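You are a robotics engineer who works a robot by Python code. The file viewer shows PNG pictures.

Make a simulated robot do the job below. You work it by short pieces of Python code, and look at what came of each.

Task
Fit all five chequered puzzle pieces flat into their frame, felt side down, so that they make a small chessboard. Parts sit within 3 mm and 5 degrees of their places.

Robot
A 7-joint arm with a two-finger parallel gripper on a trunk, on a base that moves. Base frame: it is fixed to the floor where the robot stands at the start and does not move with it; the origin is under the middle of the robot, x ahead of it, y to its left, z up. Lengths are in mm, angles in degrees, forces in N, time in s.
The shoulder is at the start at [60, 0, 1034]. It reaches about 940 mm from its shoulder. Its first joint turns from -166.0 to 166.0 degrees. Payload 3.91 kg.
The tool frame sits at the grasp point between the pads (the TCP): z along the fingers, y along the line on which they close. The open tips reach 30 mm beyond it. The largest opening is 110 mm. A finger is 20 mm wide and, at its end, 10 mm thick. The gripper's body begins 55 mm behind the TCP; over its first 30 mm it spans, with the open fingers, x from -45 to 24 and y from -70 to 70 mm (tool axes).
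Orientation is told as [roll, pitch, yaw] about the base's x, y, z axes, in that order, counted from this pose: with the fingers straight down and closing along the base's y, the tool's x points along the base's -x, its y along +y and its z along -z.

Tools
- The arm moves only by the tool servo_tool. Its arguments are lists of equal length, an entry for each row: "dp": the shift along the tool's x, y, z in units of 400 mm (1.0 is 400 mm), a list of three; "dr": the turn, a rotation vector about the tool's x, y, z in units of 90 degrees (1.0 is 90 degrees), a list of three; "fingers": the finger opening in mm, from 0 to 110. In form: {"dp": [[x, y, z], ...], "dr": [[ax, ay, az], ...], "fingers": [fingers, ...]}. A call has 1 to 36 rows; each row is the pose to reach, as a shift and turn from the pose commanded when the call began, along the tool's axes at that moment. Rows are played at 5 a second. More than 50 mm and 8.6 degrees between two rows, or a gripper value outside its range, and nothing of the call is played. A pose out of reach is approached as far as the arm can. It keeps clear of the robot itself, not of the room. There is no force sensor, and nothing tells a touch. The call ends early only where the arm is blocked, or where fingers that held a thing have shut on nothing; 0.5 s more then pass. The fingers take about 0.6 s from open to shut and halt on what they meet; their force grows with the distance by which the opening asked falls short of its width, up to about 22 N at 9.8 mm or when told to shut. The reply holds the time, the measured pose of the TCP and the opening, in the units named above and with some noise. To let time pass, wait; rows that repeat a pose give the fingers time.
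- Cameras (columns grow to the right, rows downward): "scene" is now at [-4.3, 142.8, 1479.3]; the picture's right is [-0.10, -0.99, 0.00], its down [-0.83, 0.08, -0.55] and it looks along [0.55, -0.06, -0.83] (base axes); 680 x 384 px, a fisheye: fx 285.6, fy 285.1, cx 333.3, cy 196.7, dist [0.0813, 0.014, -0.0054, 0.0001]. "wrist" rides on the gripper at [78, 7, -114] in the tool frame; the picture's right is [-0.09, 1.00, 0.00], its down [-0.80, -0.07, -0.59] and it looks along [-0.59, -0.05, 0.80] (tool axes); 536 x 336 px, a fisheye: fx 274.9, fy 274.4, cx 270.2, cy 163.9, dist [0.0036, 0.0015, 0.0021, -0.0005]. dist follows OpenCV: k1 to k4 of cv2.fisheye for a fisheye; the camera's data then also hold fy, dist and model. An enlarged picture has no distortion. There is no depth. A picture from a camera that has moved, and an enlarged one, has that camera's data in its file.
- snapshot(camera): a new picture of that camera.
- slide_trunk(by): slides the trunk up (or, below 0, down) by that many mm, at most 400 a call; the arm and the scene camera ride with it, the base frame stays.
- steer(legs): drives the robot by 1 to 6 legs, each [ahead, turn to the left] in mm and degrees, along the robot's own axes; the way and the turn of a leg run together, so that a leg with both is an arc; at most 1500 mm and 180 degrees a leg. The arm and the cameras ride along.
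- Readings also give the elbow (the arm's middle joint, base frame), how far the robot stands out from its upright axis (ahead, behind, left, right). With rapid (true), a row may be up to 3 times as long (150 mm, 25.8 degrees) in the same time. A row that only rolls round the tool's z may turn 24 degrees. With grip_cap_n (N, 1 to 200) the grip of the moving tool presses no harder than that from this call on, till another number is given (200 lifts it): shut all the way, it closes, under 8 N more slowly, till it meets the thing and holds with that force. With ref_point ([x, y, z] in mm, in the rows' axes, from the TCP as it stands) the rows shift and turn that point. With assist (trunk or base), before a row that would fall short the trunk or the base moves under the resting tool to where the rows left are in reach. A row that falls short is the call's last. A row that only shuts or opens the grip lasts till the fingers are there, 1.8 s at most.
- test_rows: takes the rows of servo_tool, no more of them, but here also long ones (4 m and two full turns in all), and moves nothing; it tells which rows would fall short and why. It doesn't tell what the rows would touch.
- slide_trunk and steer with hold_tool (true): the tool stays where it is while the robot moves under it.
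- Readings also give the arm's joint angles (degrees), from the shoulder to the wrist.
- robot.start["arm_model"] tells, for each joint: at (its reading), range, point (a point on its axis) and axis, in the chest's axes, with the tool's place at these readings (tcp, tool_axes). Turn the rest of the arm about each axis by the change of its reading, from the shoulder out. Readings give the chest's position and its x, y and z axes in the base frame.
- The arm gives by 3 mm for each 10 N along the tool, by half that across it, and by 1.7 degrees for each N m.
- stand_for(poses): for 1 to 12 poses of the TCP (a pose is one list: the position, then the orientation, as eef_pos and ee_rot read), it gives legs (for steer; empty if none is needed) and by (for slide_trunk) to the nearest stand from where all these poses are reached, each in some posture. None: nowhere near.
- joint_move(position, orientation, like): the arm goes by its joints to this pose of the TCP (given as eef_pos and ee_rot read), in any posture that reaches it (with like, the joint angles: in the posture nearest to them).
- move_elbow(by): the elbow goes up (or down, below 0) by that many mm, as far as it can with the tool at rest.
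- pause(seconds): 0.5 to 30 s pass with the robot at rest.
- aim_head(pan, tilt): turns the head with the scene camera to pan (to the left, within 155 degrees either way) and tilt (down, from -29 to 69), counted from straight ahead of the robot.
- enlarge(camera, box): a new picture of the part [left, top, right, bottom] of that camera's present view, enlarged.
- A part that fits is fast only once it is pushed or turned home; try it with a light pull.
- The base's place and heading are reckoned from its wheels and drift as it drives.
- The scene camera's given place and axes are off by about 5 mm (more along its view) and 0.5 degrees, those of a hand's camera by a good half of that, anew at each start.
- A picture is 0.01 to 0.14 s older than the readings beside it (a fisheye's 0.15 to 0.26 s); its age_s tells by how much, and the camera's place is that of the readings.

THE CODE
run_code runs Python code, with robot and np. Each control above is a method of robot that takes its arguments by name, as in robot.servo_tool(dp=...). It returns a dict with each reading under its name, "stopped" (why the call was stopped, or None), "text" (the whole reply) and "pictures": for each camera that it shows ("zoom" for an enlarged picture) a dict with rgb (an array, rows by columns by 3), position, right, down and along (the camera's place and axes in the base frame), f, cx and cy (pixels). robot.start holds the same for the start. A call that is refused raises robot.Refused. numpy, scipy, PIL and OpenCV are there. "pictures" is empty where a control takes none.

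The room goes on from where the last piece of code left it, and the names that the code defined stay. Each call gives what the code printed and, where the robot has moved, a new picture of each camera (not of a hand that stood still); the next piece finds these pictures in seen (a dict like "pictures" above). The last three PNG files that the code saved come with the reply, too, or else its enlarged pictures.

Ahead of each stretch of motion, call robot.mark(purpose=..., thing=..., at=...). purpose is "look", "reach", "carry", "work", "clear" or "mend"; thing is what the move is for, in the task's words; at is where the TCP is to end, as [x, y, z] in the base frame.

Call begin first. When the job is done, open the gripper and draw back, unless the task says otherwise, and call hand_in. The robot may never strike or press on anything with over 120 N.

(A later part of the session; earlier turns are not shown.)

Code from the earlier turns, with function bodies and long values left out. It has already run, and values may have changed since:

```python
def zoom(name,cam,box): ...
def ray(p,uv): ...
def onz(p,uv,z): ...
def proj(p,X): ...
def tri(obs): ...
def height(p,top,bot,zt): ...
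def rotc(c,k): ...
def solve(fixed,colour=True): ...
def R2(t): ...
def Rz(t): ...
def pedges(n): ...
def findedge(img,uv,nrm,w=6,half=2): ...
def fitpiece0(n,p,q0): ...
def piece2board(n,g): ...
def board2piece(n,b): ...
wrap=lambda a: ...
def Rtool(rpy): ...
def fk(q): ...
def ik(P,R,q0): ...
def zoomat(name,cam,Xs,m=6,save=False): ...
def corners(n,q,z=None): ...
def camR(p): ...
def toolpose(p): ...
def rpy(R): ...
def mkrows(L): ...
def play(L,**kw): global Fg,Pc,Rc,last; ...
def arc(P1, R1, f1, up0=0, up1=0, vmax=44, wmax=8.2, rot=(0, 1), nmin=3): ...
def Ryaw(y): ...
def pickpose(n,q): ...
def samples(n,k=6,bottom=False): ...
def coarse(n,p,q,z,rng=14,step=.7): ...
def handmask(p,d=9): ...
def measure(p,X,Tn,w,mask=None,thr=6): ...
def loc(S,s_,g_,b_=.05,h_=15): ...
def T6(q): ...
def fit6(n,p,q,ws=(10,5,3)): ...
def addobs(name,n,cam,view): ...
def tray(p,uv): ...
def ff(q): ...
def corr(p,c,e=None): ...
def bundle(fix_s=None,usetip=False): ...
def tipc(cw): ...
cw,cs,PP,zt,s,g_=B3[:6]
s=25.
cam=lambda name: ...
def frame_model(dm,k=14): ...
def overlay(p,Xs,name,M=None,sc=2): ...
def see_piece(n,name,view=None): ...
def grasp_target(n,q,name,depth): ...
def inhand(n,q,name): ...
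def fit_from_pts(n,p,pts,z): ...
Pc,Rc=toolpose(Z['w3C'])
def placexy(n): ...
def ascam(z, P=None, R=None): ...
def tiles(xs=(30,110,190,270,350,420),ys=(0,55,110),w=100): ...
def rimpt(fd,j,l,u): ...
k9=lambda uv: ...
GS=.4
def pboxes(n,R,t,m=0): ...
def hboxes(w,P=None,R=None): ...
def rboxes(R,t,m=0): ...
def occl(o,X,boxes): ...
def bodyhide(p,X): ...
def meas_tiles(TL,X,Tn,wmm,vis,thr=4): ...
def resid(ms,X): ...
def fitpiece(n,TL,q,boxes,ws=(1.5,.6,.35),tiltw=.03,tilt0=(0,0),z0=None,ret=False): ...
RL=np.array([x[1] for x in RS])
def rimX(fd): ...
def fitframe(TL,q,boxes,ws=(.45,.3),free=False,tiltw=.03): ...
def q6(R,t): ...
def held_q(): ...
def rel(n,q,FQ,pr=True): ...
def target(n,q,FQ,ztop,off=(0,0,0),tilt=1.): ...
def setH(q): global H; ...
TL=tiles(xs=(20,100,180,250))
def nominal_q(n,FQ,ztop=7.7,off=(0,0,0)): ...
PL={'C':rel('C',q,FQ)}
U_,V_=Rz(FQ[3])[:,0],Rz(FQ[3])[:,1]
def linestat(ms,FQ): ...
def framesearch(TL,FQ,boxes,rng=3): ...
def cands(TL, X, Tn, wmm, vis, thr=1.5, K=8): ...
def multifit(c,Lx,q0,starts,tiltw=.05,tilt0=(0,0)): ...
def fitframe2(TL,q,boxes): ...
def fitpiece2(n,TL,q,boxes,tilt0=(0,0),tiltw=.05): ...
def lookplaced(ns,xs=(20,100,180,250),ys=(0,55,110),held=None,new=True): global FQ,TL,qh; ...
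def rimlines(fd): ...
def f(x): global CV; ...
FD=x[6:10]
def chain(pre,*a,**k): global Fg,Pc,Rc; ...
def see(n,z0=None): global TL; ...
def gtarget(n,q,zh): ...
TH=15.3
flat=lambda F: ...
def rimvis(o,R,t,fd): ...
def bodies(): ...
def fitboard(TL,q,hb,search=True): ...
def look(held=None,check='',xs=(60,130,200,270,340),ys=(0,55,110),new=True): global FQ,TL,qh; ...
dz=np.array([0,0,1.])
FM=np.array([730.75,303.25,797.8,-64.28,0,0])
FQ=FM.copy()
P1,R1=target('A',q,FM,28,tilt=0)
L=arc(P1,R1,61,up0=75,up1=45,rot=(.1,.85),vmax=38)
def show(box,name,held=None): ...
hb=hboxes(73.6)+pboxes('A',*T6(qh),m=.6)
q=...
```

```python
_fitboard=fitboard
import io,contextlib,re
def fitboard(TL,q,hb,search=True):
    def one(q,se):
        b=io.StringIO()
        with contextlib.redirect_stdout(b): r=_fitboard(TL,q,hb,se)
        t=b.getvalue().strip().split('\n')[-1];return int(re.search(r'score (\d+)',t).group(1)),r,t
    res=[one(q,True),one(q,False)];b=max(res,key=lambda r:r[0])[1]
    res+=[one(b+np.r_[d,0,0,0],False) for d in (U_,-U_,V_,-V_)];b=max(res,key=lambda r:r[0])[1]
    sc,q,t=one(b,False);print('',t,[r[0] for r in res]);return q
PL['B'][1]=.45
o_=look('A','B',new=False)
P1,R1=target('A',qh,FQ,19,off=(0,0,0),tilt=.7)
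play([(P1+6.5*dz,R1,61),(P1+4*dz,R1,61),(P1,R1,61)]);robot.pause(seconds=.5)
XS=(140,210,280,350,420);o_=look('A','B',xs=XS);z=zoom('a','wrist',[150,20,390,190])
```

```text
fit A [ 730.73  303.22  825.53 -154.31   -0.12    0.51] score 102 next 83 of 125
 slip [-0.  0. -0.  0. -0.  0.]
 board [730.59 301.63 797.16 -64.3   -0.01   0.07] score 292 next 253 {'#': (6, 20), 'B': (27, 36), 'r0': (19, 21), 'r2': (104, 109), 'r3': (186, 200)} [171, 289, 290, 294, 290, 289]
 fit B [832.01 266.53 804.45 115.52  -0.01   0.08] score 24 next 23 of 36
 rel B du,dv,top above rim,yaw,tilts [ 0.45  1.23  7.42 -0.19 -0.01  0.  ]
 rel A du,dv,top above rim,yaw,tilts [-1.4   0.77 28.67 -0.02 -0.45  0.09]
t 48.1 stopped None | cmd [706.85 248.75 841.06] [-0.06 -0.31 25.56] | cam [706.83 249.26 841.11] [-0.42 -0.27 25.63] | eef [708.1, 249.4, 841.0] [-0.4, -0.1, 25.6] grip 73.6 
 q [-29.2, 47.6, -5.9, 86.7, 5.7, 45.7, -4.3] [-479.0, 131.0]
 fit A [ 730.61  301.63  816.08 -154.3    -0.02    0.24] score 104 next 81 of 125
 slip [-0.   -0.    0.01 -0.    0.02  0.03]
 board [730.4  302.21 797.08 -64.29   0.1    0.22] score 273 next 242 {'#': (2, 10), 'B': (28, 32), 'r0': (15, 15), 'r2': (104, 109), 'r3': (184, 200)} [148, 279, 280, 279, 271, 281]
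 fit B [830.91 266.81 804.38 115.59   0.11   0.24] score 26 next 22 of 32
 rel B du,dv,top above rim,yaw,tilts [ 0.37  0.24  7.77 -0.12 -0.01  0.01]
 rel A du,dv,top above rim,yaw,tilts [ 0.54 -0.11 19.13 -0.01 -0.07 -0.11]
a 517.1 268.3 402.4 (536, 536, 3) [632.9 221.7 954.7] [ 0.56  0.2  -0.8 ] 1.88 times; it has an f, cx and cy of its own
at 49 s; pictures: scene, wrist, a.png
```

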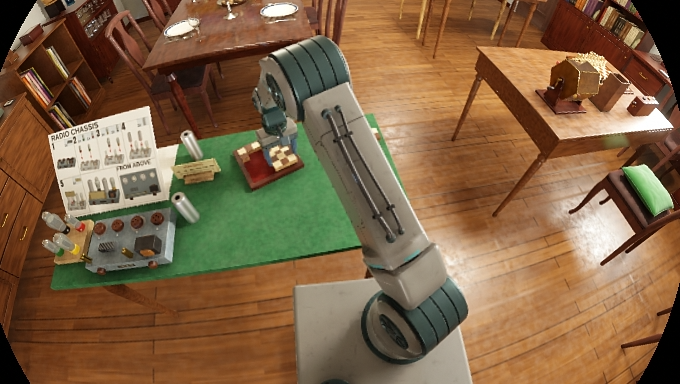

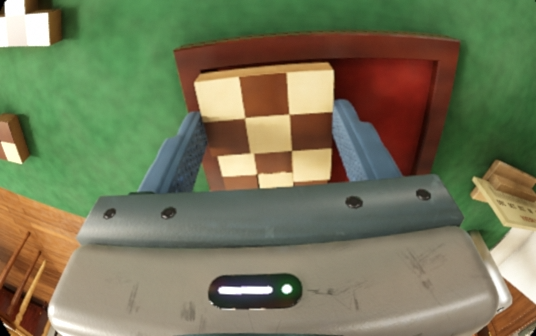

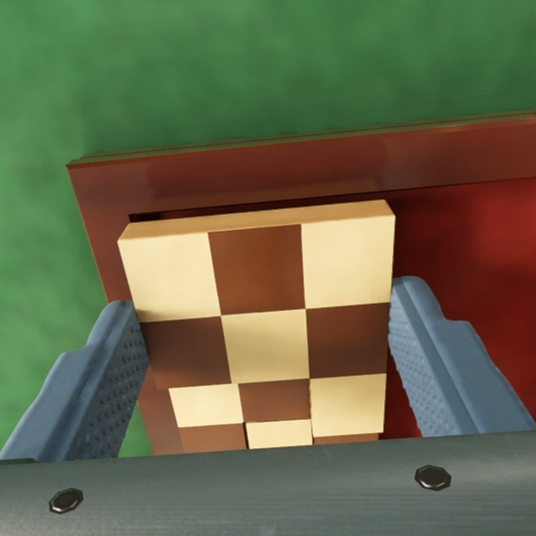

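```python
PL['B'][:4]=.4,.3,7.5,-.1
P1,R1=target('A',qh,FQ,7.3,off=(.3,-.05,0),tilt=0)
play([(P1+8*dz,R1,61),(P1+3*dz,R1,61),(P1,R1,61)]);robot.pause(seconds=.5)
o_=look('A','',xs=XS);z=zoom('a','wrist',[150,20,390,190])
```

```text
t 49.5 stopped None | cmd [706.75 249.01 829.23] [-0.06 -0.31 25.57] | cam [706.8  249.32 829.59] [-0.28 -0.26 25.65] | eef [708.6, 249.0, 829.5] [-0.3, -0.1, 25.6] grip 73.6 
 q [-29.0, 48.8, -5.7, 86.6, 5.8, 44.7, -4.4] [-479.0, 131.0]
 fit A [ 730.53  301.91  804.24 -154.3    -0.13    0.1 ] score 108 next 73 of 125
 slip [ 0.02  0.01 -0.01 -0.01 -0.1  -0.13]
 board [730.08 302.   796.51 -64.29   0.03   0.11] score 269 next 256 {'B': (24, 24), 'r0': (12, 12), 'r2': (103, 106), 'r3': (185, 200)} [155, 250, 271, 267, 247, 275]
 rel A du,dv,top above rim,yaw,tilts [ 0.26  0.34  7.87 -0.01 -0.06 -0.14]
a 517.1 268.3 402.4 (536, 536, 3) [633.1 221.6 943.3] [ 0.56  0.21 -0.8 ] 1.88 times; it has an f, cx and cy of its own
at 50 s; pictures: scene, wrist, a.png
```

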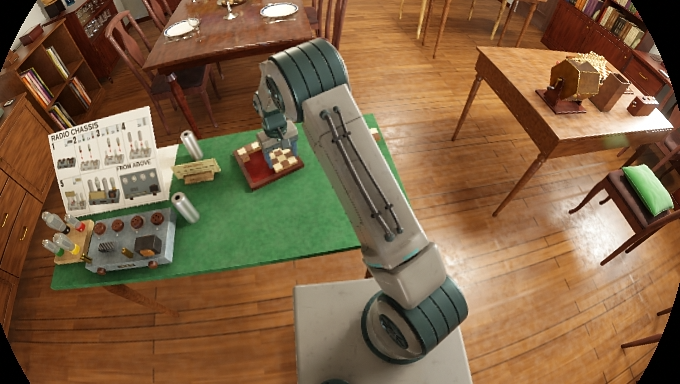

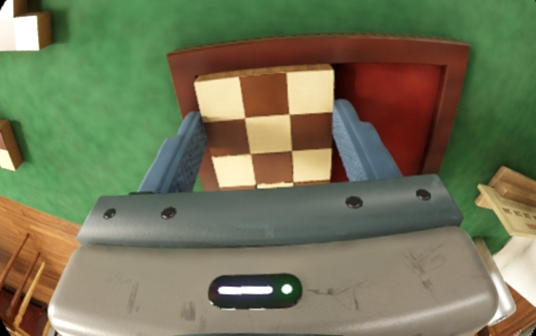

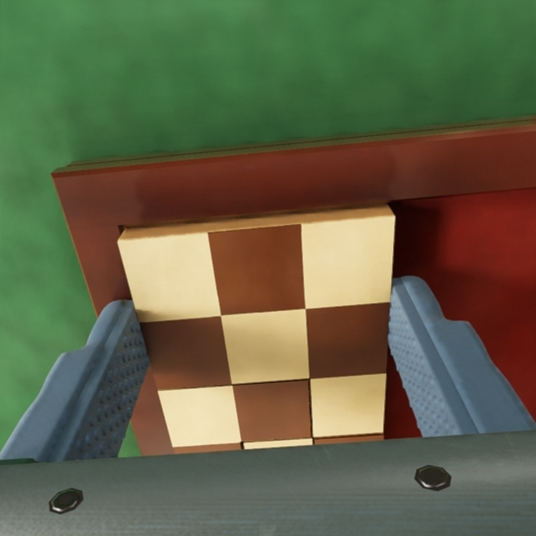

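```python
PL['A']=o_['A'];FM26=np.array([730.35,301.95,796.9,-64.29,0,0])
robot.mark(purpose='clear',thing='block-shaped puzzle piece',at=(Pc+16*dz).tolist())
play([(Pc,Rc,84)])
pk,y=pickpose('D',PP['D']);print(pk,y)
L=chain([(Pc+5*dz,Rc,84),(Pc+20*dz,Rc,84)],[*pk,838],Ryaw(y),110,up0=30,up1=55,rot=(.05,.9),vmax=42);print(len(L),robot.test_rows(**mkrows(L))['text'])
robot.mark(purpose='reach',thing='F-shaped puzzle piece',at=[*map(float,pk),820])
play(L);robot.pause(seconds=.5);q=see('D')
```

```text
t 50.6 stopped None | cmd [706.75 249.01 829.23] [-0.06 -0.31 25.57] | cam [706.8  249.77 828.44] [-0.26 -0.23 25.69] | eef [708.4, 250.6, 829.7] [-0.3, 0.0, 25.6] grip 83.4 
 q [-29.0, 48.9, -5.7, 86.5, 5.8, 44.7, -4.4] [-479.0, 131.0]
[699.26  33.91] 8.723439779358728
10 every row is in reach
t 53.0 stopped None | cmd [699.26  33.91 838.  ] [0.   0.   8.72] | cam [699.45  35.04 836.45] [-0.26 -0.16  8.87] | eef [699.4, 34.9, 837.9] [-0.3, 0.0, 8.8] grip 109.8 
 q [-10.3, 41.3, -8.8, 101.4, 9.0, 38.0, -12.1] [-479.0, 131.0]
 coarse 0.92 [630.77  73.22 795.99 -81.43   0.34   0.25] 0.11
 fit D [630.91  73.21 795.9  -81.4    0.37   0.32] score 137 next 99 of 176
 grip point in tool [ 1.21 -0.92 42.73] yaw -0.12
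at 54 s; pictures: scene, wrist, a.png
```

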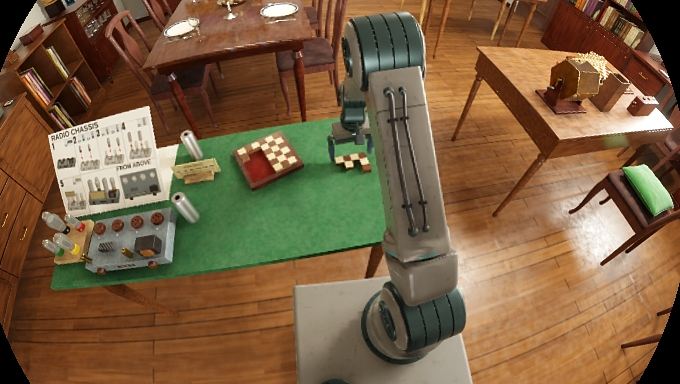

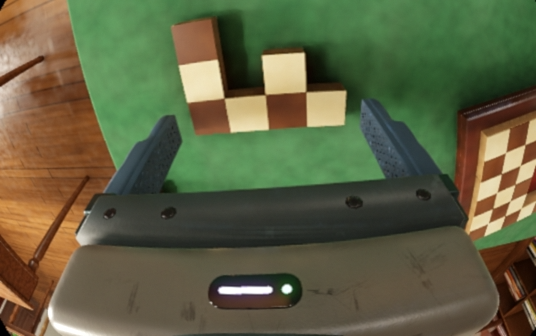

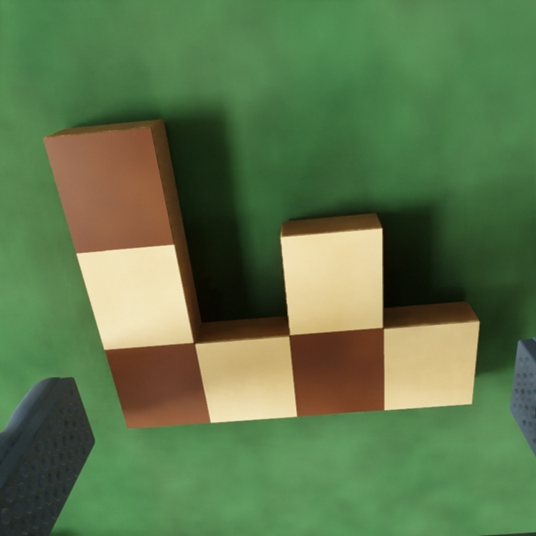

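```python
PP['D']=q[[0,1,3]]
P1,R1=gtarget('D',q,24.6)
play([(Pc*.5+P1*.5,R1,110),(Pc*.1+P1*.9,R1,110),(P1,R1,110)])
play([(P1,R1,86)]);robot.pause(seconds=.5);q=see('D');setH(q)
zoom('b','scene',[228,120,310,200]);
```

```text
t 54.6 stopped None | cmd [698.2   32.82 819.87] [0.  0.  8.6] | cam [698.72  33.91 818.3 ] [-0.24 -0.2   8.81] | eef [698.1, 33.0, 818.7] [-0.3, 0.0, 8.8] grip 109.8 
 q [-9.9, 43.0, -8.3, 101.7, 9.2, 35.8, -12.5] [-479.0, 131.0]
t 55.1 stopped None | cmd [698.2   32.82 819.87] [0.  0.  8.6] | cam [698.79  34.12 818.08] [-0.23 -0.18  8.8 ] | eef [698.1, 33.2, 818.5] [-0.3, 0.0, 8.8] grip 98.7 
 q [-9.9, 43.1, -8.3, 101.7, 9.3, 35.8, -12.5] [-479.0, 131.0]
 coarse 0.75 [631.29  73.39 796.09 -81.55   0.3    0.21] 0.11
 fit D [631.44  73.45 796.16 -81.57   0.32   0.37] score 123 next 103 of 160
 grip point in tool [-0.41 -0.02 24.37] yaw -0.17
b 2212.3 860.7 640.3 (680, 680, 3) [ 115.3  143.4 1479.6] [ 0.55 -0.06 -0.83] 7.75 times; it has an f, cx and cy of its own
at 56 s; pictures: scene, wrist, a.png, b.png
```

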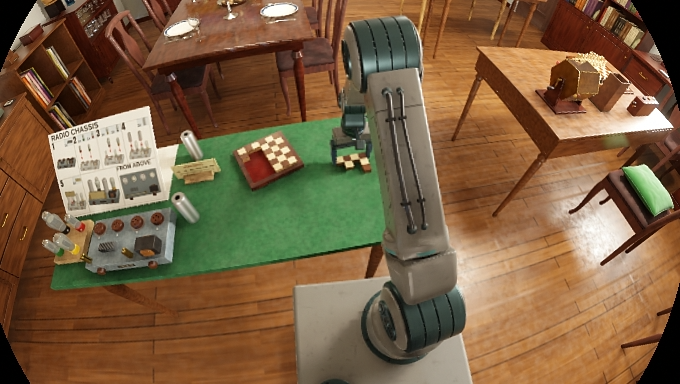

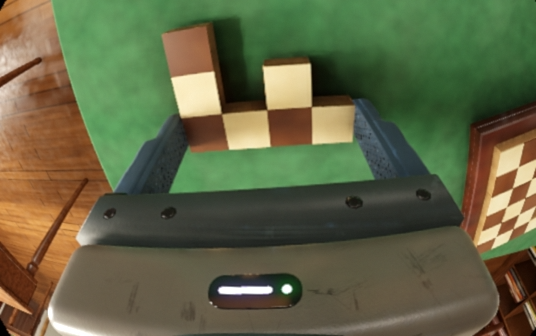

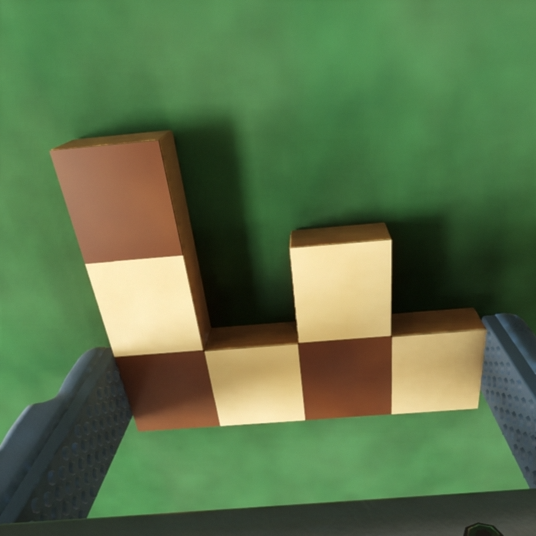

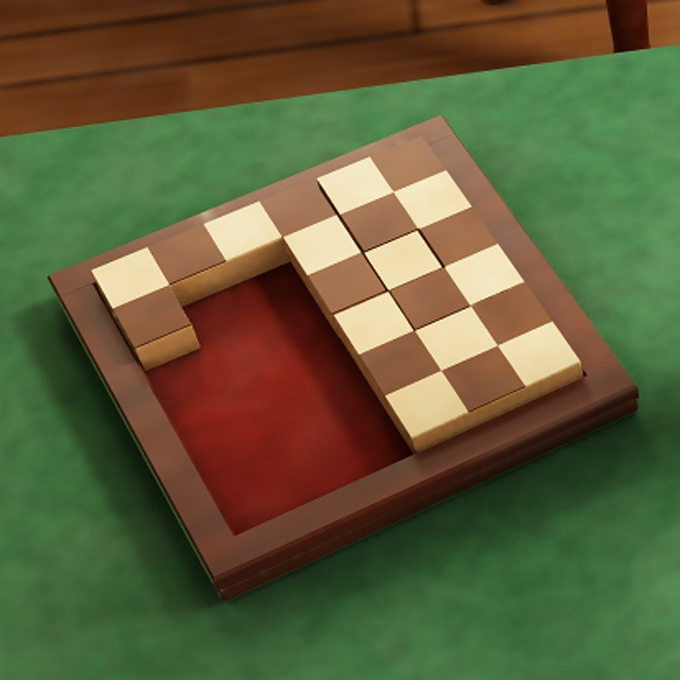

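```python
FQ=FM.copy()
P1,R1=target('D',q,FM,28,tilt=0)
L=arc(P1,R1,86,up0=75,up1=45,rot=(.12,.85),vmax=42);print(len(L),rpy(R1),robot.test_rows(**mkrows(L))['text'])
robot.mark(purpose='carry',thing='F-shaped puzzle piece',at=(P1-[0,0,20]).tolist())
play(L);robot.pause(seconds=.5)
XS=(130,200,270,340,410);o_=look('D','ABC',xs=XS);z=zoom('a','wrist',[130,0,450,200])
```

```text
13 [  0.     0.   -64.11] every row is in reach
t 58.7 stopped None | cmd [701.77 305.84 850.17] [  0.     0.   -64.11] | cam [704.62 307.44 848.86] [ -0.04  -0.04 -63.68] | eef [703.7, 306.5, 849.4] [0.0, 0.1, -63.8] grip 98.7 
 q [-46.0, 52.6, -26.0, 80.4, 26.0, 53.0, 77.1] [-479.0, 131.0]
 fit D [ 720.72  381.76  826.86 -154.31    0.65   -0.11] score 123 next 120 of 159
 slip [-0.    0.09  0.4  -0.03  0.2   0.09]
 board [729.75 303.41 798.35 -64.11  -0.08   0.15] score 214 next 203 {'#': (8, 22), 'A': (34, 51), 'B': (29, 32), 'C': (53, 114), 'r1': (23, 31), 'r2': (124, 136), 'r3': (0, 27)} [216, 219, 223, 212, 214, 214]
 fit A [ 730.33  303.02  805.54 -154.1     0.02    0.04] score 41 next 29 of 51
 rel A du,dv,top above rim,yaw,tilts [0.61 0.34 7.06 0.02 0.14 0.04]
 fit B [830.34 268.27 805.86 115.66  -0.07   0.14] score 31 next 25 of 33
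 rel B du,dv,top above rim,yaw,tilts [ 0.33  0.22  7.72 -0.23  0.01  0.  ]
 fit C [809.   313.89 805.32 115.82  -0.06   0.23] score 92 next 61 of 114
 rel C du,dv,top above rim,yaw,tilts [ 0.15  0.9   7.25 -0.06 -0.07  0.05]
 rel D du,dv,top above rim,yaw,tilts [ 0.4   0.8  27.55 -0.19  0.55  0.54]
a 347.5 224.3 383.2 (536, 536, 3) [674.9 379.1 963.2] [ 0.21 -0.56 -0.81] 1.26 times; it has an f, cx and cy of its own
at 59 s; pictures: scene, wrist, a.png
```

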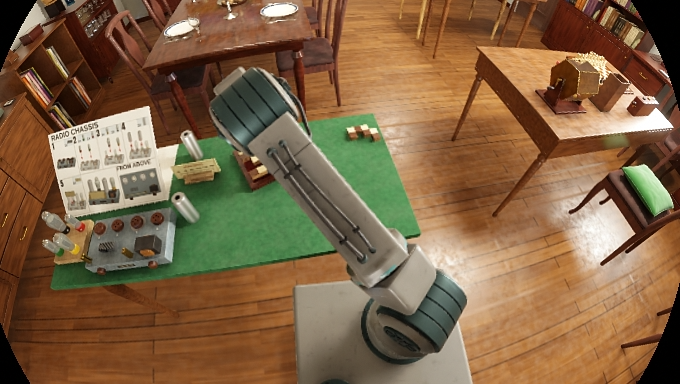

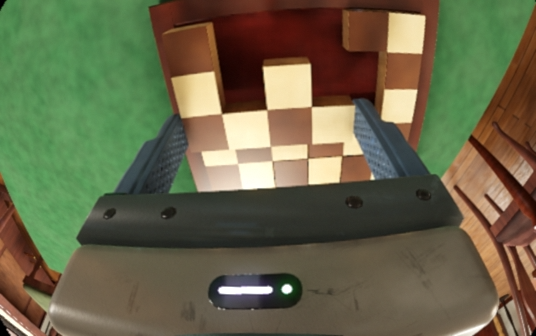

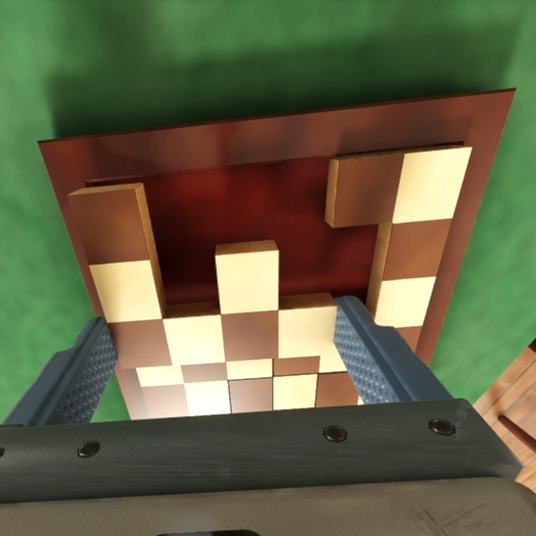

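```python
sv=dict(PL);PL={'C':sv['C']}
o_=look('D','ABC',new=False)
PL=sv
show([145,0,245,100],'a','D');show([270,95,380,190],'b','D')
```

```text
fit D [ 720.73  381.76  826.89 -154.31    0.66   -0.08] score 123 next 120 of 159
 slip [ 0.01  0.    0.02 -0.01  0.01  0.03]
 board [730.17 303.57 797.77 -64.13   0.09   0.1 ] score 203 next 197 {'#': (0, 15), 'C': (90, 111), 'r1': (3, 31), 'r2': (112, 135), 'r3': (27, 27)} [207, 201, 204, 201, 206, 200]
 fit A [ 730.3   303.05  805.66 -154.07    0.15    0.03] score 42 next 30 of 50
 rel A du,dv,top above rim,yaw,tilts [ 0.55 -0.08  7.81  0.06  0.08  0.02]
 fit B [830.34 268.36 805.87 115.72   0.09   0.12] score 31 next 25 of 33
 rel B du,dv,top above rim,yaw,tilts [ 0.24 -0.18  8.35 -0.16 -0.02  0.01]
 fit C [808.99 313.9  805.32 115.83  -0.03   0.24] score 91 next 61 of 114
 rel C du,dv,top above rim,yaw,tilts [ 0.08  0.46  7.67 -0.05 -0.17 -0.05]
 rel D du,dv,top above rim,yaw,tilts [ 0.3   0.41 28.15 -0.19  0.41  0.43]
at 59 s; pictures: a.png, b.png
```

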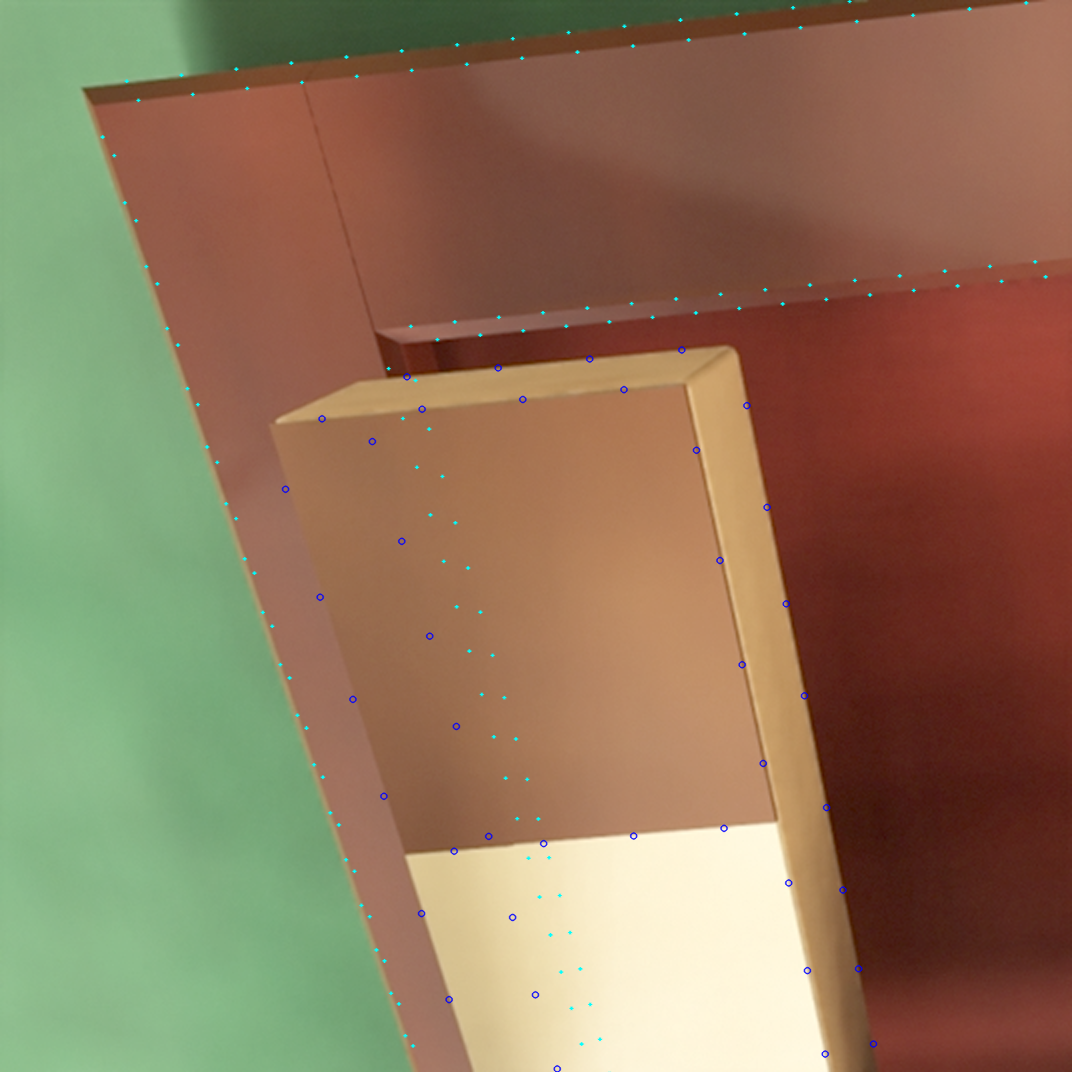

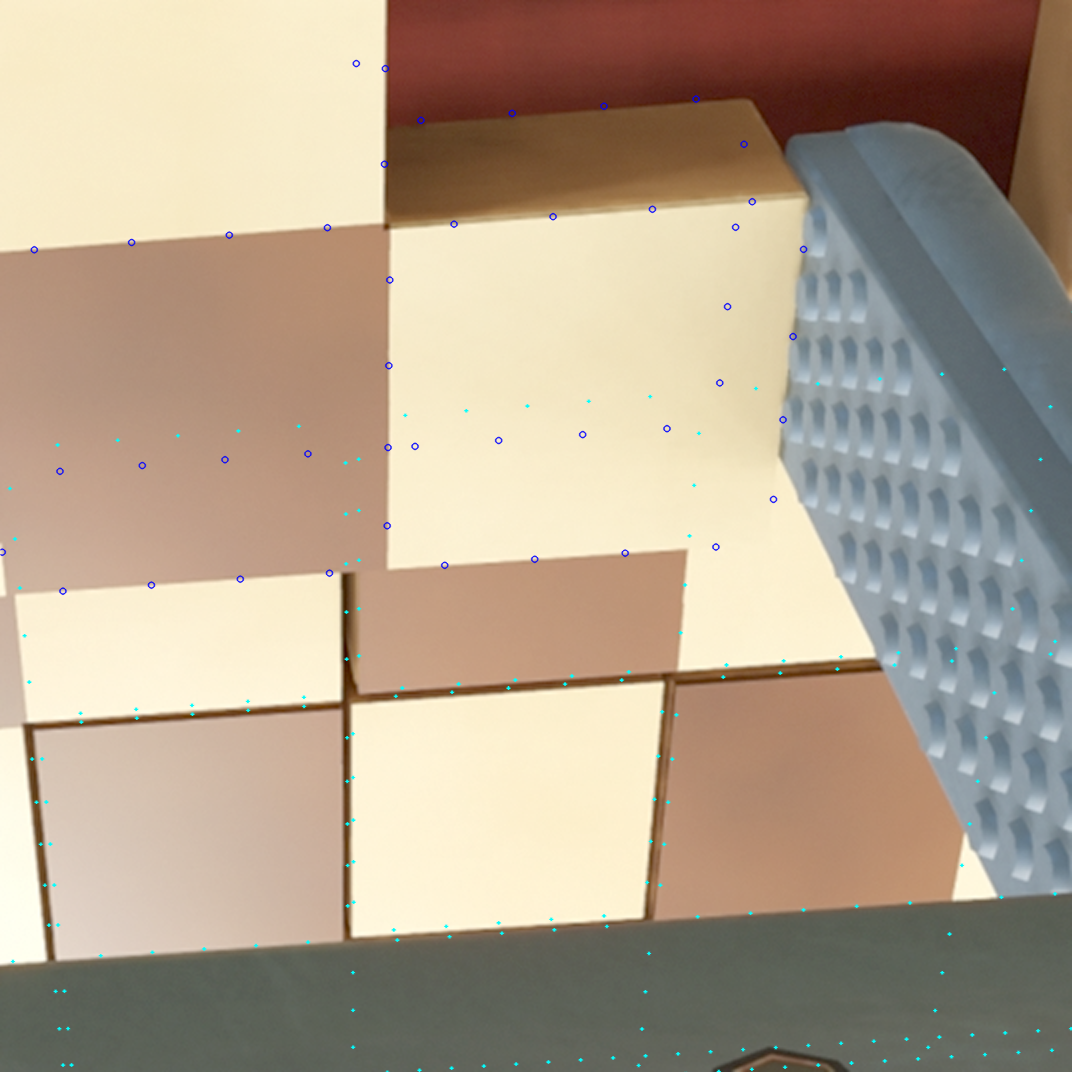

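```python
PL['A'][:4]=.5,0,7.5,.04;PL['B'][:4]=.33,-.05,7.5,-.14
P1,R1=target('D',qh,FQ,18,off=(.1,.05,-.05),tilt=.8)
play([(P1+7*dz,R1,86),(P1+3.5*dz,R1,86),(P1,R1,86)]);robot.pause(seconds=.5)
o_=look('D','AC',xs=XS);z=zoom('a','wrist',[150,0,430,190])
```

```text
t 60.4 stopped None | cmd [701.4  306.07 840.01] [ -0.33  -0.34 -63.97] | cam [703.34 305.92 838.49] [ -0.24  -0.56 -63.74] | eef [702.3, 305.9, 839.5] [-0.1, -0.3, -63.8] grip 98.7 
 q [-46.1, 53.5, -25.9, 80.4, 25.9, 52.2, 77.2] [-479.0, 131.0]
 fit D [ 720.13  381.86  816.09 -154.19    0.21    0.11] score 123 next 119 of 158
 slip [ 0.01  0.01  0.01 -0.01  0.01  0.04]
 board [730.47 303.49 797.89 -64.43  -0.13   0.14] score 241 next 199 {'#': (0, 14), 'A': (44, 54), 'B': (6, 21), 'C': (106, 119), 'r1': (17, 28), 'r2': (106, 143), 'r3': (13, 24)} [238, 243, 229, 239, 242, 240]
 fit A [ 730.65  303.04  805.48 -154.37   -0.05    0.04] score 44 next 29 of 53
 rel A du,dv,top above rim,yaw,tilts [ 0.54 -0.01  7.46  0.06  0.13  0.03]
 fit C [809.46 313.44 805.09 115.53  -0.11   0.22] score 98 next 61 of 119
 rel C du,dv,top above rim,yaw,tilts [ 0.12  0.56  7.47 -0.04 -0.07  0.06]
 rel D du,dv,top above rim,yaw,tilts [ 0.08 -0.3  17.89  0.24  0.18  0.3 ]
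a 412.2 221.4 407.2 (536, 536, 3) [674.5 379.9 952. ] [ 0.21 -0.56 -0.8 ] 1.50 times; it has an f, cx and cy of its own
at 61 s; pictures: scene, wrist, a.png
```

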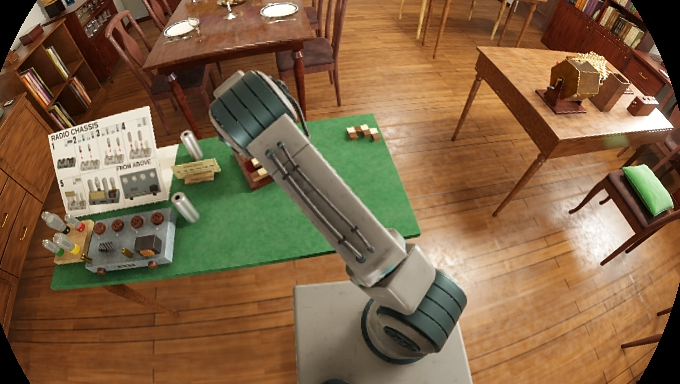

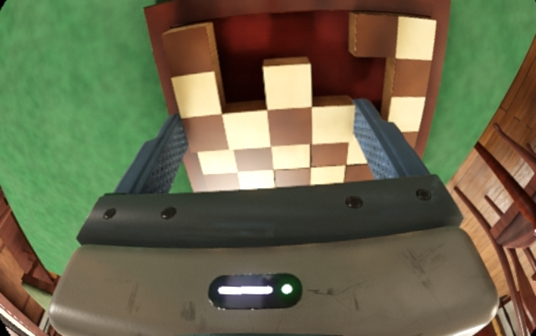

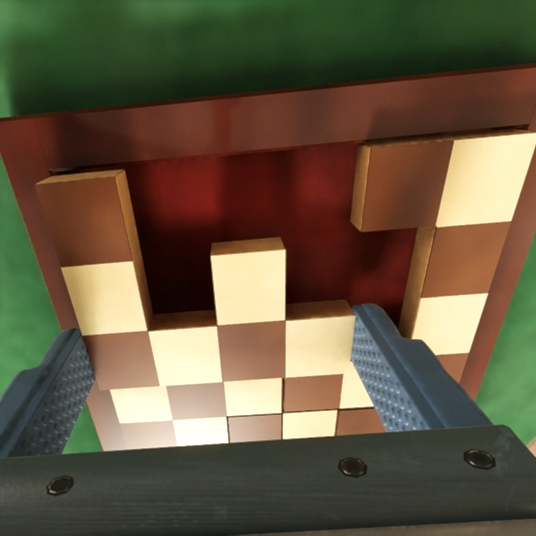

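```python
P1,R1=target('D',qh,FQ,7.4,off=(.3,-.1,.14),tilt=0)
play([(P1+7*dz,R1,86),(P1+2.5*dz,R1,86),(P1,R1,86)]);robot.pause(seconds=.5)
o_=look('D','AC',xs=XS);z=zoom('a','wrist',[150,0,430,190])
```

```text
t 61.9 stopped None | cmd [701.65 305.93 829.53] [ -0.33  -0.34 -64.07] | cam [702.32 305.65 830.11] [ -0.28  -0.21 -63.85] | eef [702.6, 306.4, 829.1] [-0.3, -0.1, -63.9] grip 98.7 
 q [-45.7, 54.4, -25.4, 80.4, 26.3, 51.4, 77.0] [-479.0, 131.0]
 fit D [ 720.76  381.54  804.88 -154.44   -0.18    0.26] score 127 next 124 of 160
 slip [ 0.25 -0.15 -0.73 -0.16 -0.39  0.15]
 board [730.84 303.42 797.71 -64.41  -0.1    0.14] score 266 next 227 {'#': (0, 8), 'A': (68, 80), 'B': (0, 11), 'C': (107, 119), 'r1': (0, 28), 'r2': (134, 145), 'r3': (13, 22)} [240, 260, 244, 241, 263, 260]
 fit A [ 731.11  302.91  805.2  -154.42   -0.05    0.04] score 71 next 49 of 80
 rel A du,dv,top above rim,yaw,tilts [ 0.57  0.    7.4  -0.01  0.11  0.01]
 fit C [809.81 313.38 804.97 115.54  -0.14   0.16] score 96 next 62 of 119
 rel C du,dv,top above rim,yaw,tilts [ 0.12  0.55  7.45 -0.05 -0.04 -0.03]
 rel D du,dv,top above rim,yaw,tilts [ 0.16 -0.4   7.42 -0.03 -0.15 -0.02]
a 412.2 221.4 407.2 (536, 536, 3) [674.  379.  943.8] [ 0.21 -0.56 -0.8 ] 1.50 times; it has an f, cx and cy of its own
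at 62 s; pictures: scene, wrist, a.png
```

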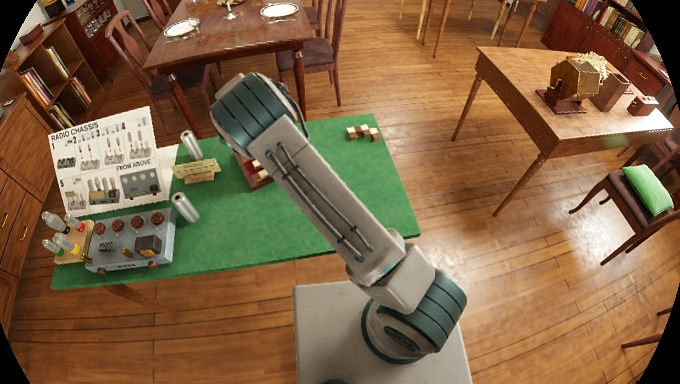

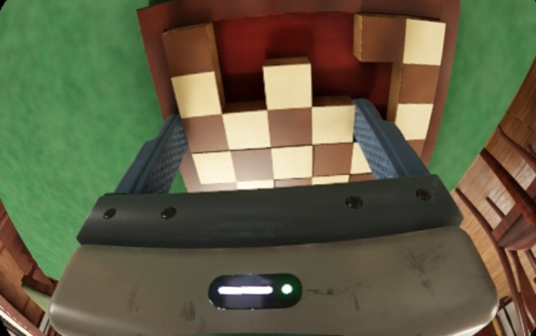

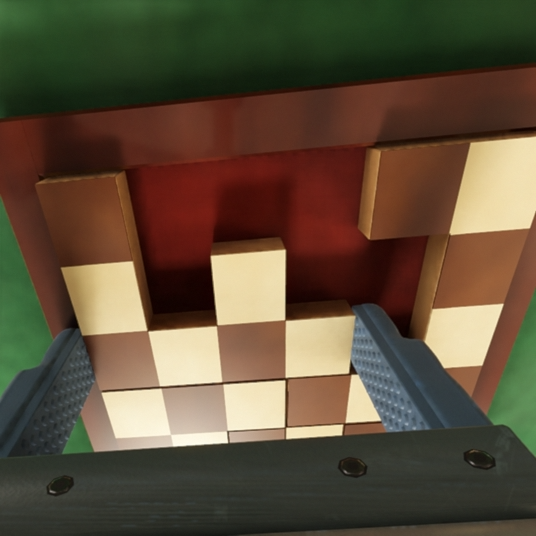

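```python
PL['D']=o_['D']
robot.mark(purpose='clear',thing='F-shaped puzzle piece',at=(Pc+16*dz).tolist())
play([(Pc,Rc,107)]);robot.pause(seconds=.5)
o_=look(None,'ACD',xs=XS);PL.update(o_)
if abs(PL['D'][0]-.2)<.45 and abs(PL['D'][3])<.3:
    pk,y=pickpose('E',PP['E']);print(pk,y)
    L=chain([(Pc+5*dz,Rc,107),(Pc+22*dz,Rc,107)],[*pk,838],Ryaw(y),66,up0=30,up1=55,rot=(.05,.9),vmax=42);print(len(L),robot.test_rows(**mkrows(L))['text'])
    robot.mark(purpose='reach',thing='zigzag puzzle piece',at=[*map(float,pk),820])
    play(L);robot.pause(seconds=.5);q=see('E')
```

```text
t 62.9 stopped None | cmd [701.65 305.93 829.53] [ -0.33  -0.34 -64.07] | cam [702.3  305.62 829.9 ] [ -0.31  -0.2  -63.89] | eef [702.6, 306.4, 828.8] [-0.3, -0.1, -64.0] grip 106.6 
 q [-45.7, 54.4, -25.4, 80.4, 26.3, 51.4, 77.0] [-479.0, 131.0]
 board [730.74 303.34 797.92 -64.39  -0.05   0.11] score 384 next 276 {'#': (0, 8), 'A': (69, 80), 'B': (0, 14), 'C': (106, 126), 'D': (148, 176), 'r1': (0, 26), 'r2': (131, 145), 'r3': (12, 23)} [384, 385, 373, 379, 387, 382]
 fit A [ 731.03  302.85  805.43 -154.41   -0.01    0.04] score 71 next 49 of 80
 rel A du,dv,top above rim,yaw,tilts [ 0.55  0.02  7.44 -0.02  0.09  0.  ]
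 fit C [809.73 313.33 805.18 115.56  -0.1    0.2 ] score 98 next 62 of 126
 rel C du,dv,top above rim,yaw,tilts [ 0.12  0.57  7.44 -0.05 -0.1  -0.01]
 fit D [ 720.42  381.52  805.64 -154.28    0.12    0.03] score 137 next 87 of 176
 rel D du,dv,top above rim,yaw,tilts [ 0.13 -0.42  7.51  0.11  0.15  0.12]
[824.45 -32.45] -79.59099167583642
13 every row is in reach
t 66.5 stopped None | cmd [824.45 -32.45 838.  ] [  0.     0.   -79.59] | cam [824.87 -32.14 837.56] [ -0.08   0.11 -79.32] | eef [824.4, -32.2, 838.8] [-0.1, 0.1, -79.6] grip 65.8 
 q [-11.8, 59.7, -28.3, 68.3, 28.7, 58.9, 60.3] [-479.0, 131.0]
 coarse 0.73 [763.58  17.46 795.02 -79.81   0.11  -0.07] 0.11
 fit E [763.62  17.42 794.91 -79.84   0.1   -0.07] score 118 next 67 of 152
 grip point in tool [-0.18 -1.08 43.1 ] yaw -0.25
at 67 s; pictures: scene, wrist, a.png
```

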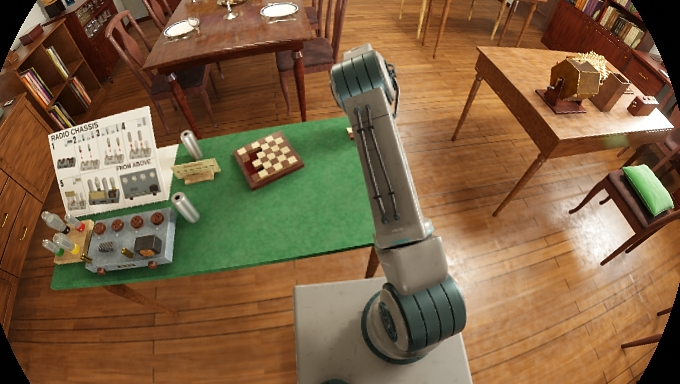

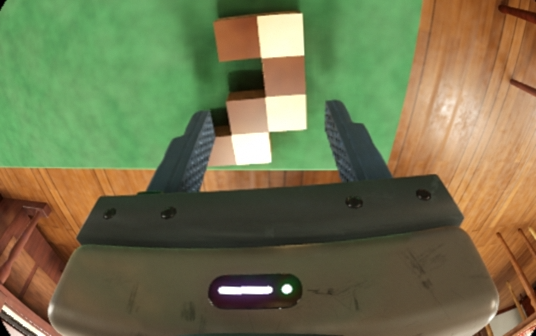

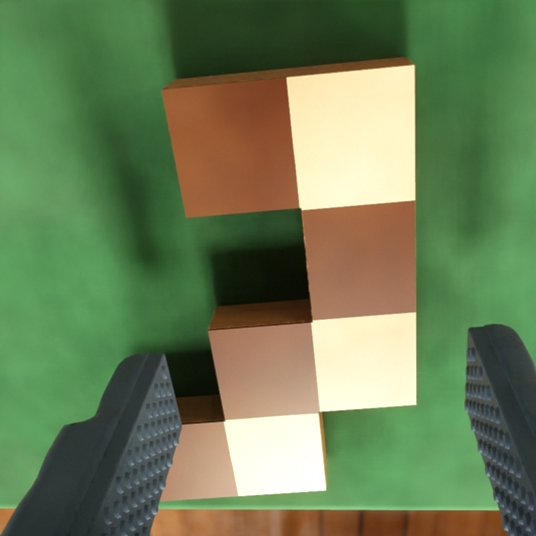

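```python
PP['E']=q[[0,1,3]]
P1,R1=gtarget('E',q,26.0)
play([(Pc*.5+P1*.5,R1,62),(Pc*.1+P1*.9,R1,59),(P1,R1,59)])
play([(P1,R1,36)]);robot.pause(seconds=.5);q=see('E');setH(q)
zoom('b','scene',[228,120,310,200]);
```

```text
t 68.0 stopped None | cmd [823.42 -32.82 820.9 ] [  0.     0.   -79.84] | cam [823.27 -32.97 820.51] [ -0.13   0.15 -79.97] | eef [823.2, -33.1, 820.9] [-0.2, 0.1, -80.1] grip 58.7 
 q [-11.6, 61.0, -27.8, 68.7, 29.2, 57.2, 60.4] [-479.0, 131.0]
t 68.5 stopped None | cmd [823.42 -32.82 820.9 ] [  0.     0.   -79.84] | cam [823.48 -32.89 820.12] [ -0.14   0.14 -79.96] | eef [823.5, -33.0, 820.6] [-0.2, 0.1, -80.1] grip 48.8 
 q [-11.6, 61.1, -27.8, 68.6, 29.2, 57.2, 60.5] [-479.0, 131.0]
 coarse 0.68 [763.32  17.34 795.93 -79.59   0.08  -0.12] 0.1
 fit E [763.37  17.32 795.78 -79.62   0.04  -0.12] score 102 next 0 of 130
 grip point in tool [ 0.13 -0.04 25.03] yaw 0.22
b 2212.3 860.7 640.3 (680, 680, 3) [ 115.3  143.4 1479.1] [ 0.55 -0.06 -0.83] 7.75 times; it has an f, cx and cy of its own
at 69 s; pictures: scene, wrist, a.png, b.png
```

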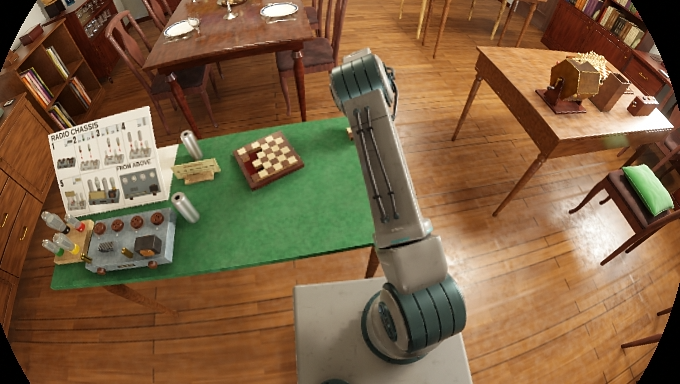

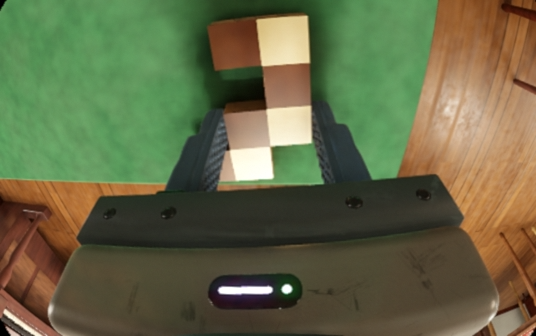

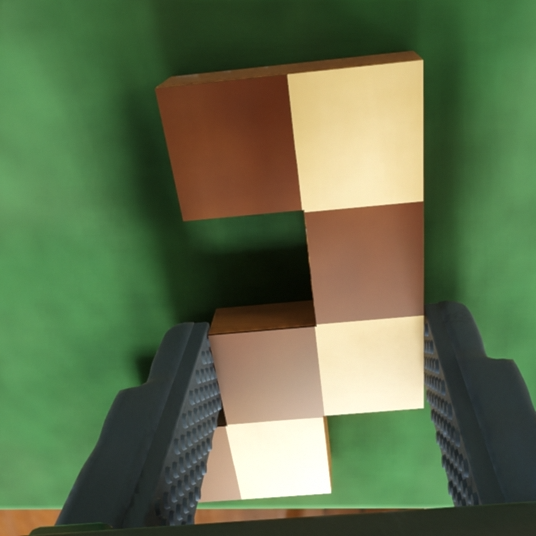

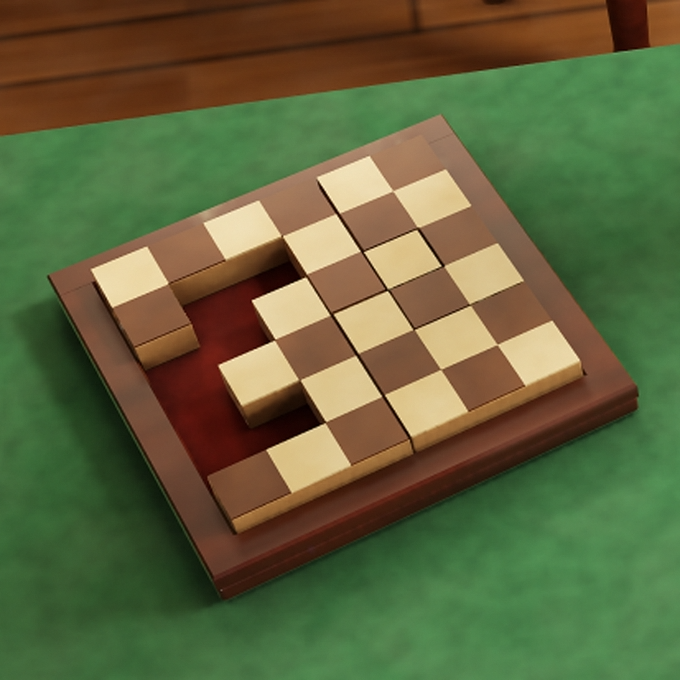

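```python
FQ=FM26.copy();offE=(.1,-.42,.03)
P1,R1=target('E',q,FM26,27.5,off=offE,tilt=0)
L=arc(P1,R1,36,up0=80,up1=50,rot=(.1,.85),vmax=42);print(len(L),rpy(R1),robot.test_rows(**mkrows(L))['text'])
robot.mark(purpose='carry',thing='zigzag puzzle piece',at=(P1-[0,0,13.5]).tolist())
play(L);robot.pause(seconds=.5)
XS=(30,100,170,240,290);o_=look('E','ACD',xs=XS);z=zoom('a','wrist',[120,0,400,200])
```

```text
17 [ 0.    0.   25.52] every row is in reach
t 73.0 stopped None | cmd [717.44 351.16 849.43] [ 0.    0.   25.52] | cam [717.57 351.84 848.06] [ 0.14 -0.13 25.71] | eef [718.6, 351.2, 849.5] [0.1, 0.0, 25.6] grip 48.8 
 q [-36.3, 55.1, -6.0, 69.6, 6.1, 55.4, 3.8] [-479.0, 131.0]
 fit E [685.01 279.96 824.07  25.77   0.19  -0.09] score 91 next 42 of 129
 slip [ 0.01 -0.01 -0.24  0.03  0.08 -0.16]
 board [730.12 302.86 798.72 -64.37  -0.06   0.33] score 323 next 296 {'#': (16, 32), 'A': (144, 160), 'B': (32, 122), 'C': (35, 57), 'D': (81, 93), 'r0': (38, 45), 'r2': (0, 52), 'r3': (42, 62)} [331, 330, 334, 326, 315, 329]
 fit A [ 730.48  302.36  806.08 -154.39   -0.13    0.37] score 129 next 93 of 160
 rel A du,dv,top above rim,yaw,tilts [ 0.58  0.05  7.44 -0.02 -0.06 -0.05]
 fit C [808.94 312.78 805.62 115.69  -0.02   0.3 ] score 49 next 41 of 58
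 rel C du,dv,top above rim,yaw,tilts [0.16 0.26 7.37 0.06 0.05 0.02]
 fit D [ 719.85  381.    805.84 -154.23   -0.12    0.22] score 86 next 59 of 93
 rel D du,dv,top above rim,yaw,tilts [ 0.22 -0.35  7.18  0.14  0.08 -0.1 ]
 rel E du,dv,top above rim,yaw,tilts [ 0.95 -0.85 25.61  0.14  0.48  0.05]
a 414.8 291.8 396.9 (536, 536, 3) [644.6 323.2 962. ] [ 0.56  0.21 -0.8 ] 1.51 times; it has an f, cx and cy of its own
at 73 s; pictures: scene, wrist, a.png
```

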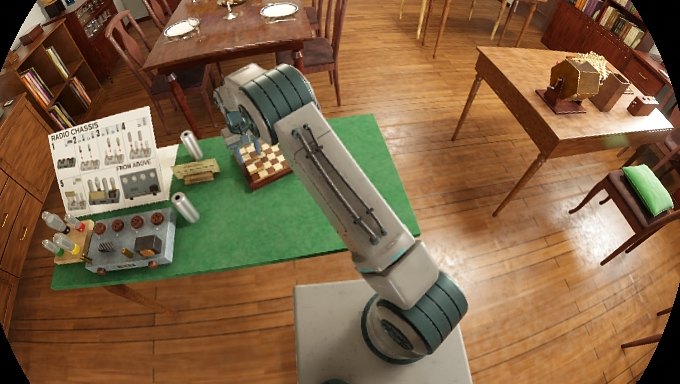

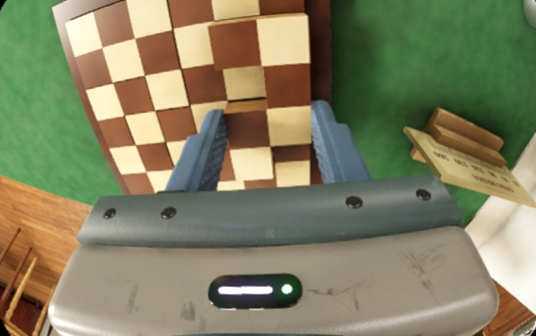

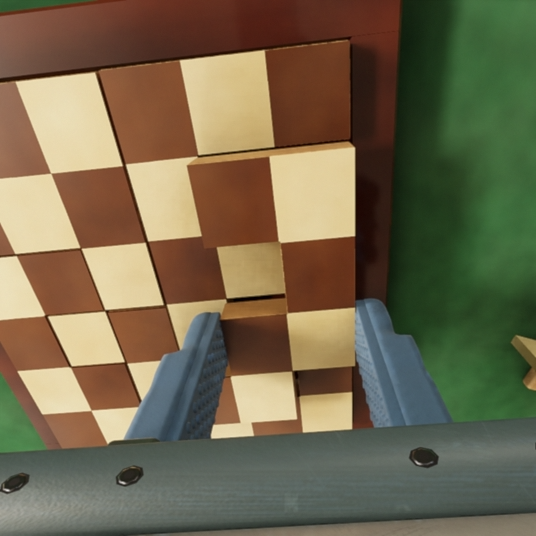

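```python
P1,R1=target('E',qh,FQ,20,off=(.35,-.5,.14),tilt=.7)
play([(P1+5.3*dz,R1,36),(P1+4*dz,R1,36),(P1,R1,36)]);robot.pause(seconds=.5)
o_=look('E','CD',xs=XS);z=zoom('a','wrist',[160,0,370,195])
```

```text
t 74.3 stopped None | cmd [717.59 351.93 843.82] [-0.03  0.34 25.53] | cam [718.77 352.65 843.31] [-0.01  0.29 25.66] | eef [718.7, 352.7, 843.2] [0.1, 0.4, 25.6] grip 48.8 
 q [-36.3, 56.0, -6.0, 68.7, 6.0, 56.0, 4.0] [-479.0, 131.0]
 fit E [685.03 280.64 818.81  25.77   0.04   0.22] score 90 next 57 of 130
 slip [-0.   -0.   -0.03 -0.    0.03  0.01]
 board [729.9  302.08 797.55 -64.38  -0.01   0.29] score 329 next 297 {'#': (16, 32), 'A': (146, 160), 'B': (18, 121), 'C': (34, 44), 'D': (88, 94), 'r0': (34, 44), 'r2': (0, 49), 'r3': (40, 61)} [332, 332, 333, 333, 311, 330]
 fit C [808.64 311.99 804.69 115.66   0.05   0.26] score 40 next 33 of 45
 rel C du,dv,top above rim,yaw,tilts [0.1  0.21 7.56 0.04 0.05 0.04]
 fit D [ 719.63  380.23  804.89 -154.25   -0.03    0.2 ] score 88 next 60 of 94
 rel D du,dv,top above rim,yaw,tilts [ 0.19 -0.37  7.3   0.14  0.07 -0.06]
 rel E du,dv,top above rim,yaw,tilts [-0.28  0.04 21.13  0.15  0.09  0.01]
a 581.8 282.7 443.6 (536, 536, 3) [646.1 324.7 957.9] [ 0.55  0.21 -0.81] 2.12 times; it has an f, cx and cy of its own
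at 75 s; pictures: scene, wrist, a.png
```

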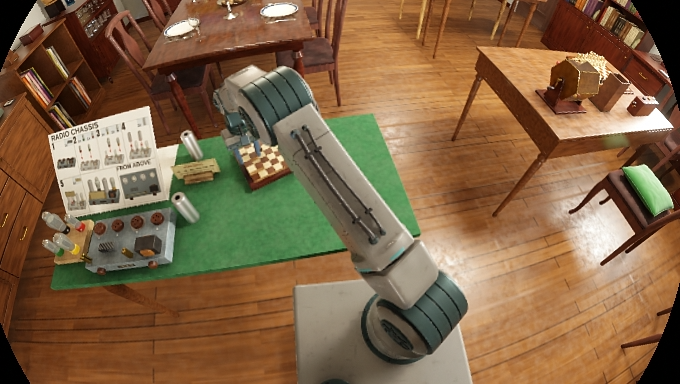

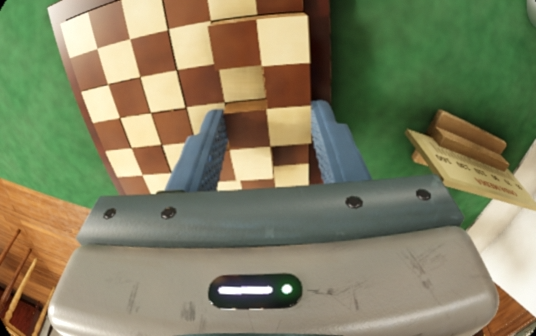

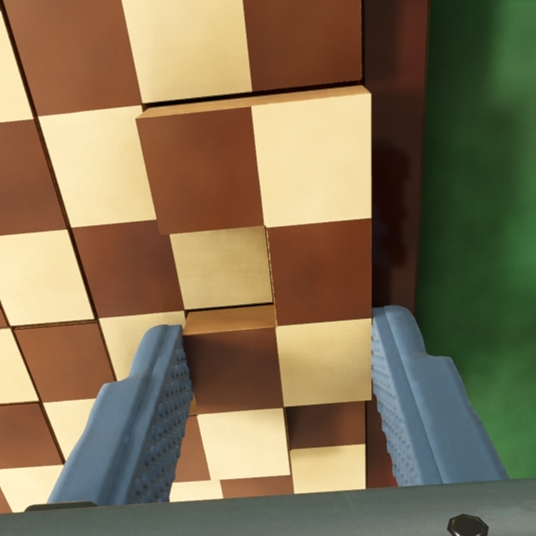

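```python
P1,R1=target('E',qh,FQ,14.2,off=(-.03,-.1,.15),tilt=0)
play([(P1+4*dz,R1,36),(P1+1*dz,R1,36),(P1,R1,36)]);robot.pause(seconds=.5)
o_=look('E','D',xs=XS);z=zoom('a','wrist',[160,0,370,195])
```

```text
t 75.8 stopped None | cmd [717.53 351.64 836.89] [-0.03  0.34 25.52] | cam [719.35 353.81 837.05] [-0.05  0.26 25.67] | eef [717.5, 352.6, 836.7] [0.1, 0.4, 25.6] grip 48.8 
 q [-36.2, 56.6, -5.9, 68.7, 6.0, 55.3, 4.0] [-479.0, 131.0]
 fit E [684.97 280.37 811.87  25.77   0.04   0.21] score 90 next 70 of 130
 slip [ 0.    0.   -0.01 -0.   -0.   -0.  ]
 board [729.59 302.02 798.4  -64.41  -0.02   0.33] score 311 next 293 {'#': (16, 32), 'A': (150, 158), 'B': (13, 117), 'C': (38, 49), 'D': (79, 89), 'r0': (30, 43), 'r2': (0, 48), 'r3': (41, 64)} [310, 311, 313, 311, 302, 313]
 fit D [ 719.39  380.18  805.63 -154.28   -0.08    0.22] score 81 next 58 of 89
 rel D du,dv,top above rim,yaw,tilts [ 0.2  -0.34  7.24  0.13  0.07 -0.1 ]
 rel E du,dv,top above rim,yaw,tilts [ 0.05  0.18 13.35  0.18  0.13  0.01]
a 581.8 282.7 443.6 (536, 536, 3) [646.6 326.1 951.4] [ 0.55  0.21 -0.81] 2.12 times; it has an f, cx and cy of its own
at 76 s; pictures: scene, wrist, a.png
```

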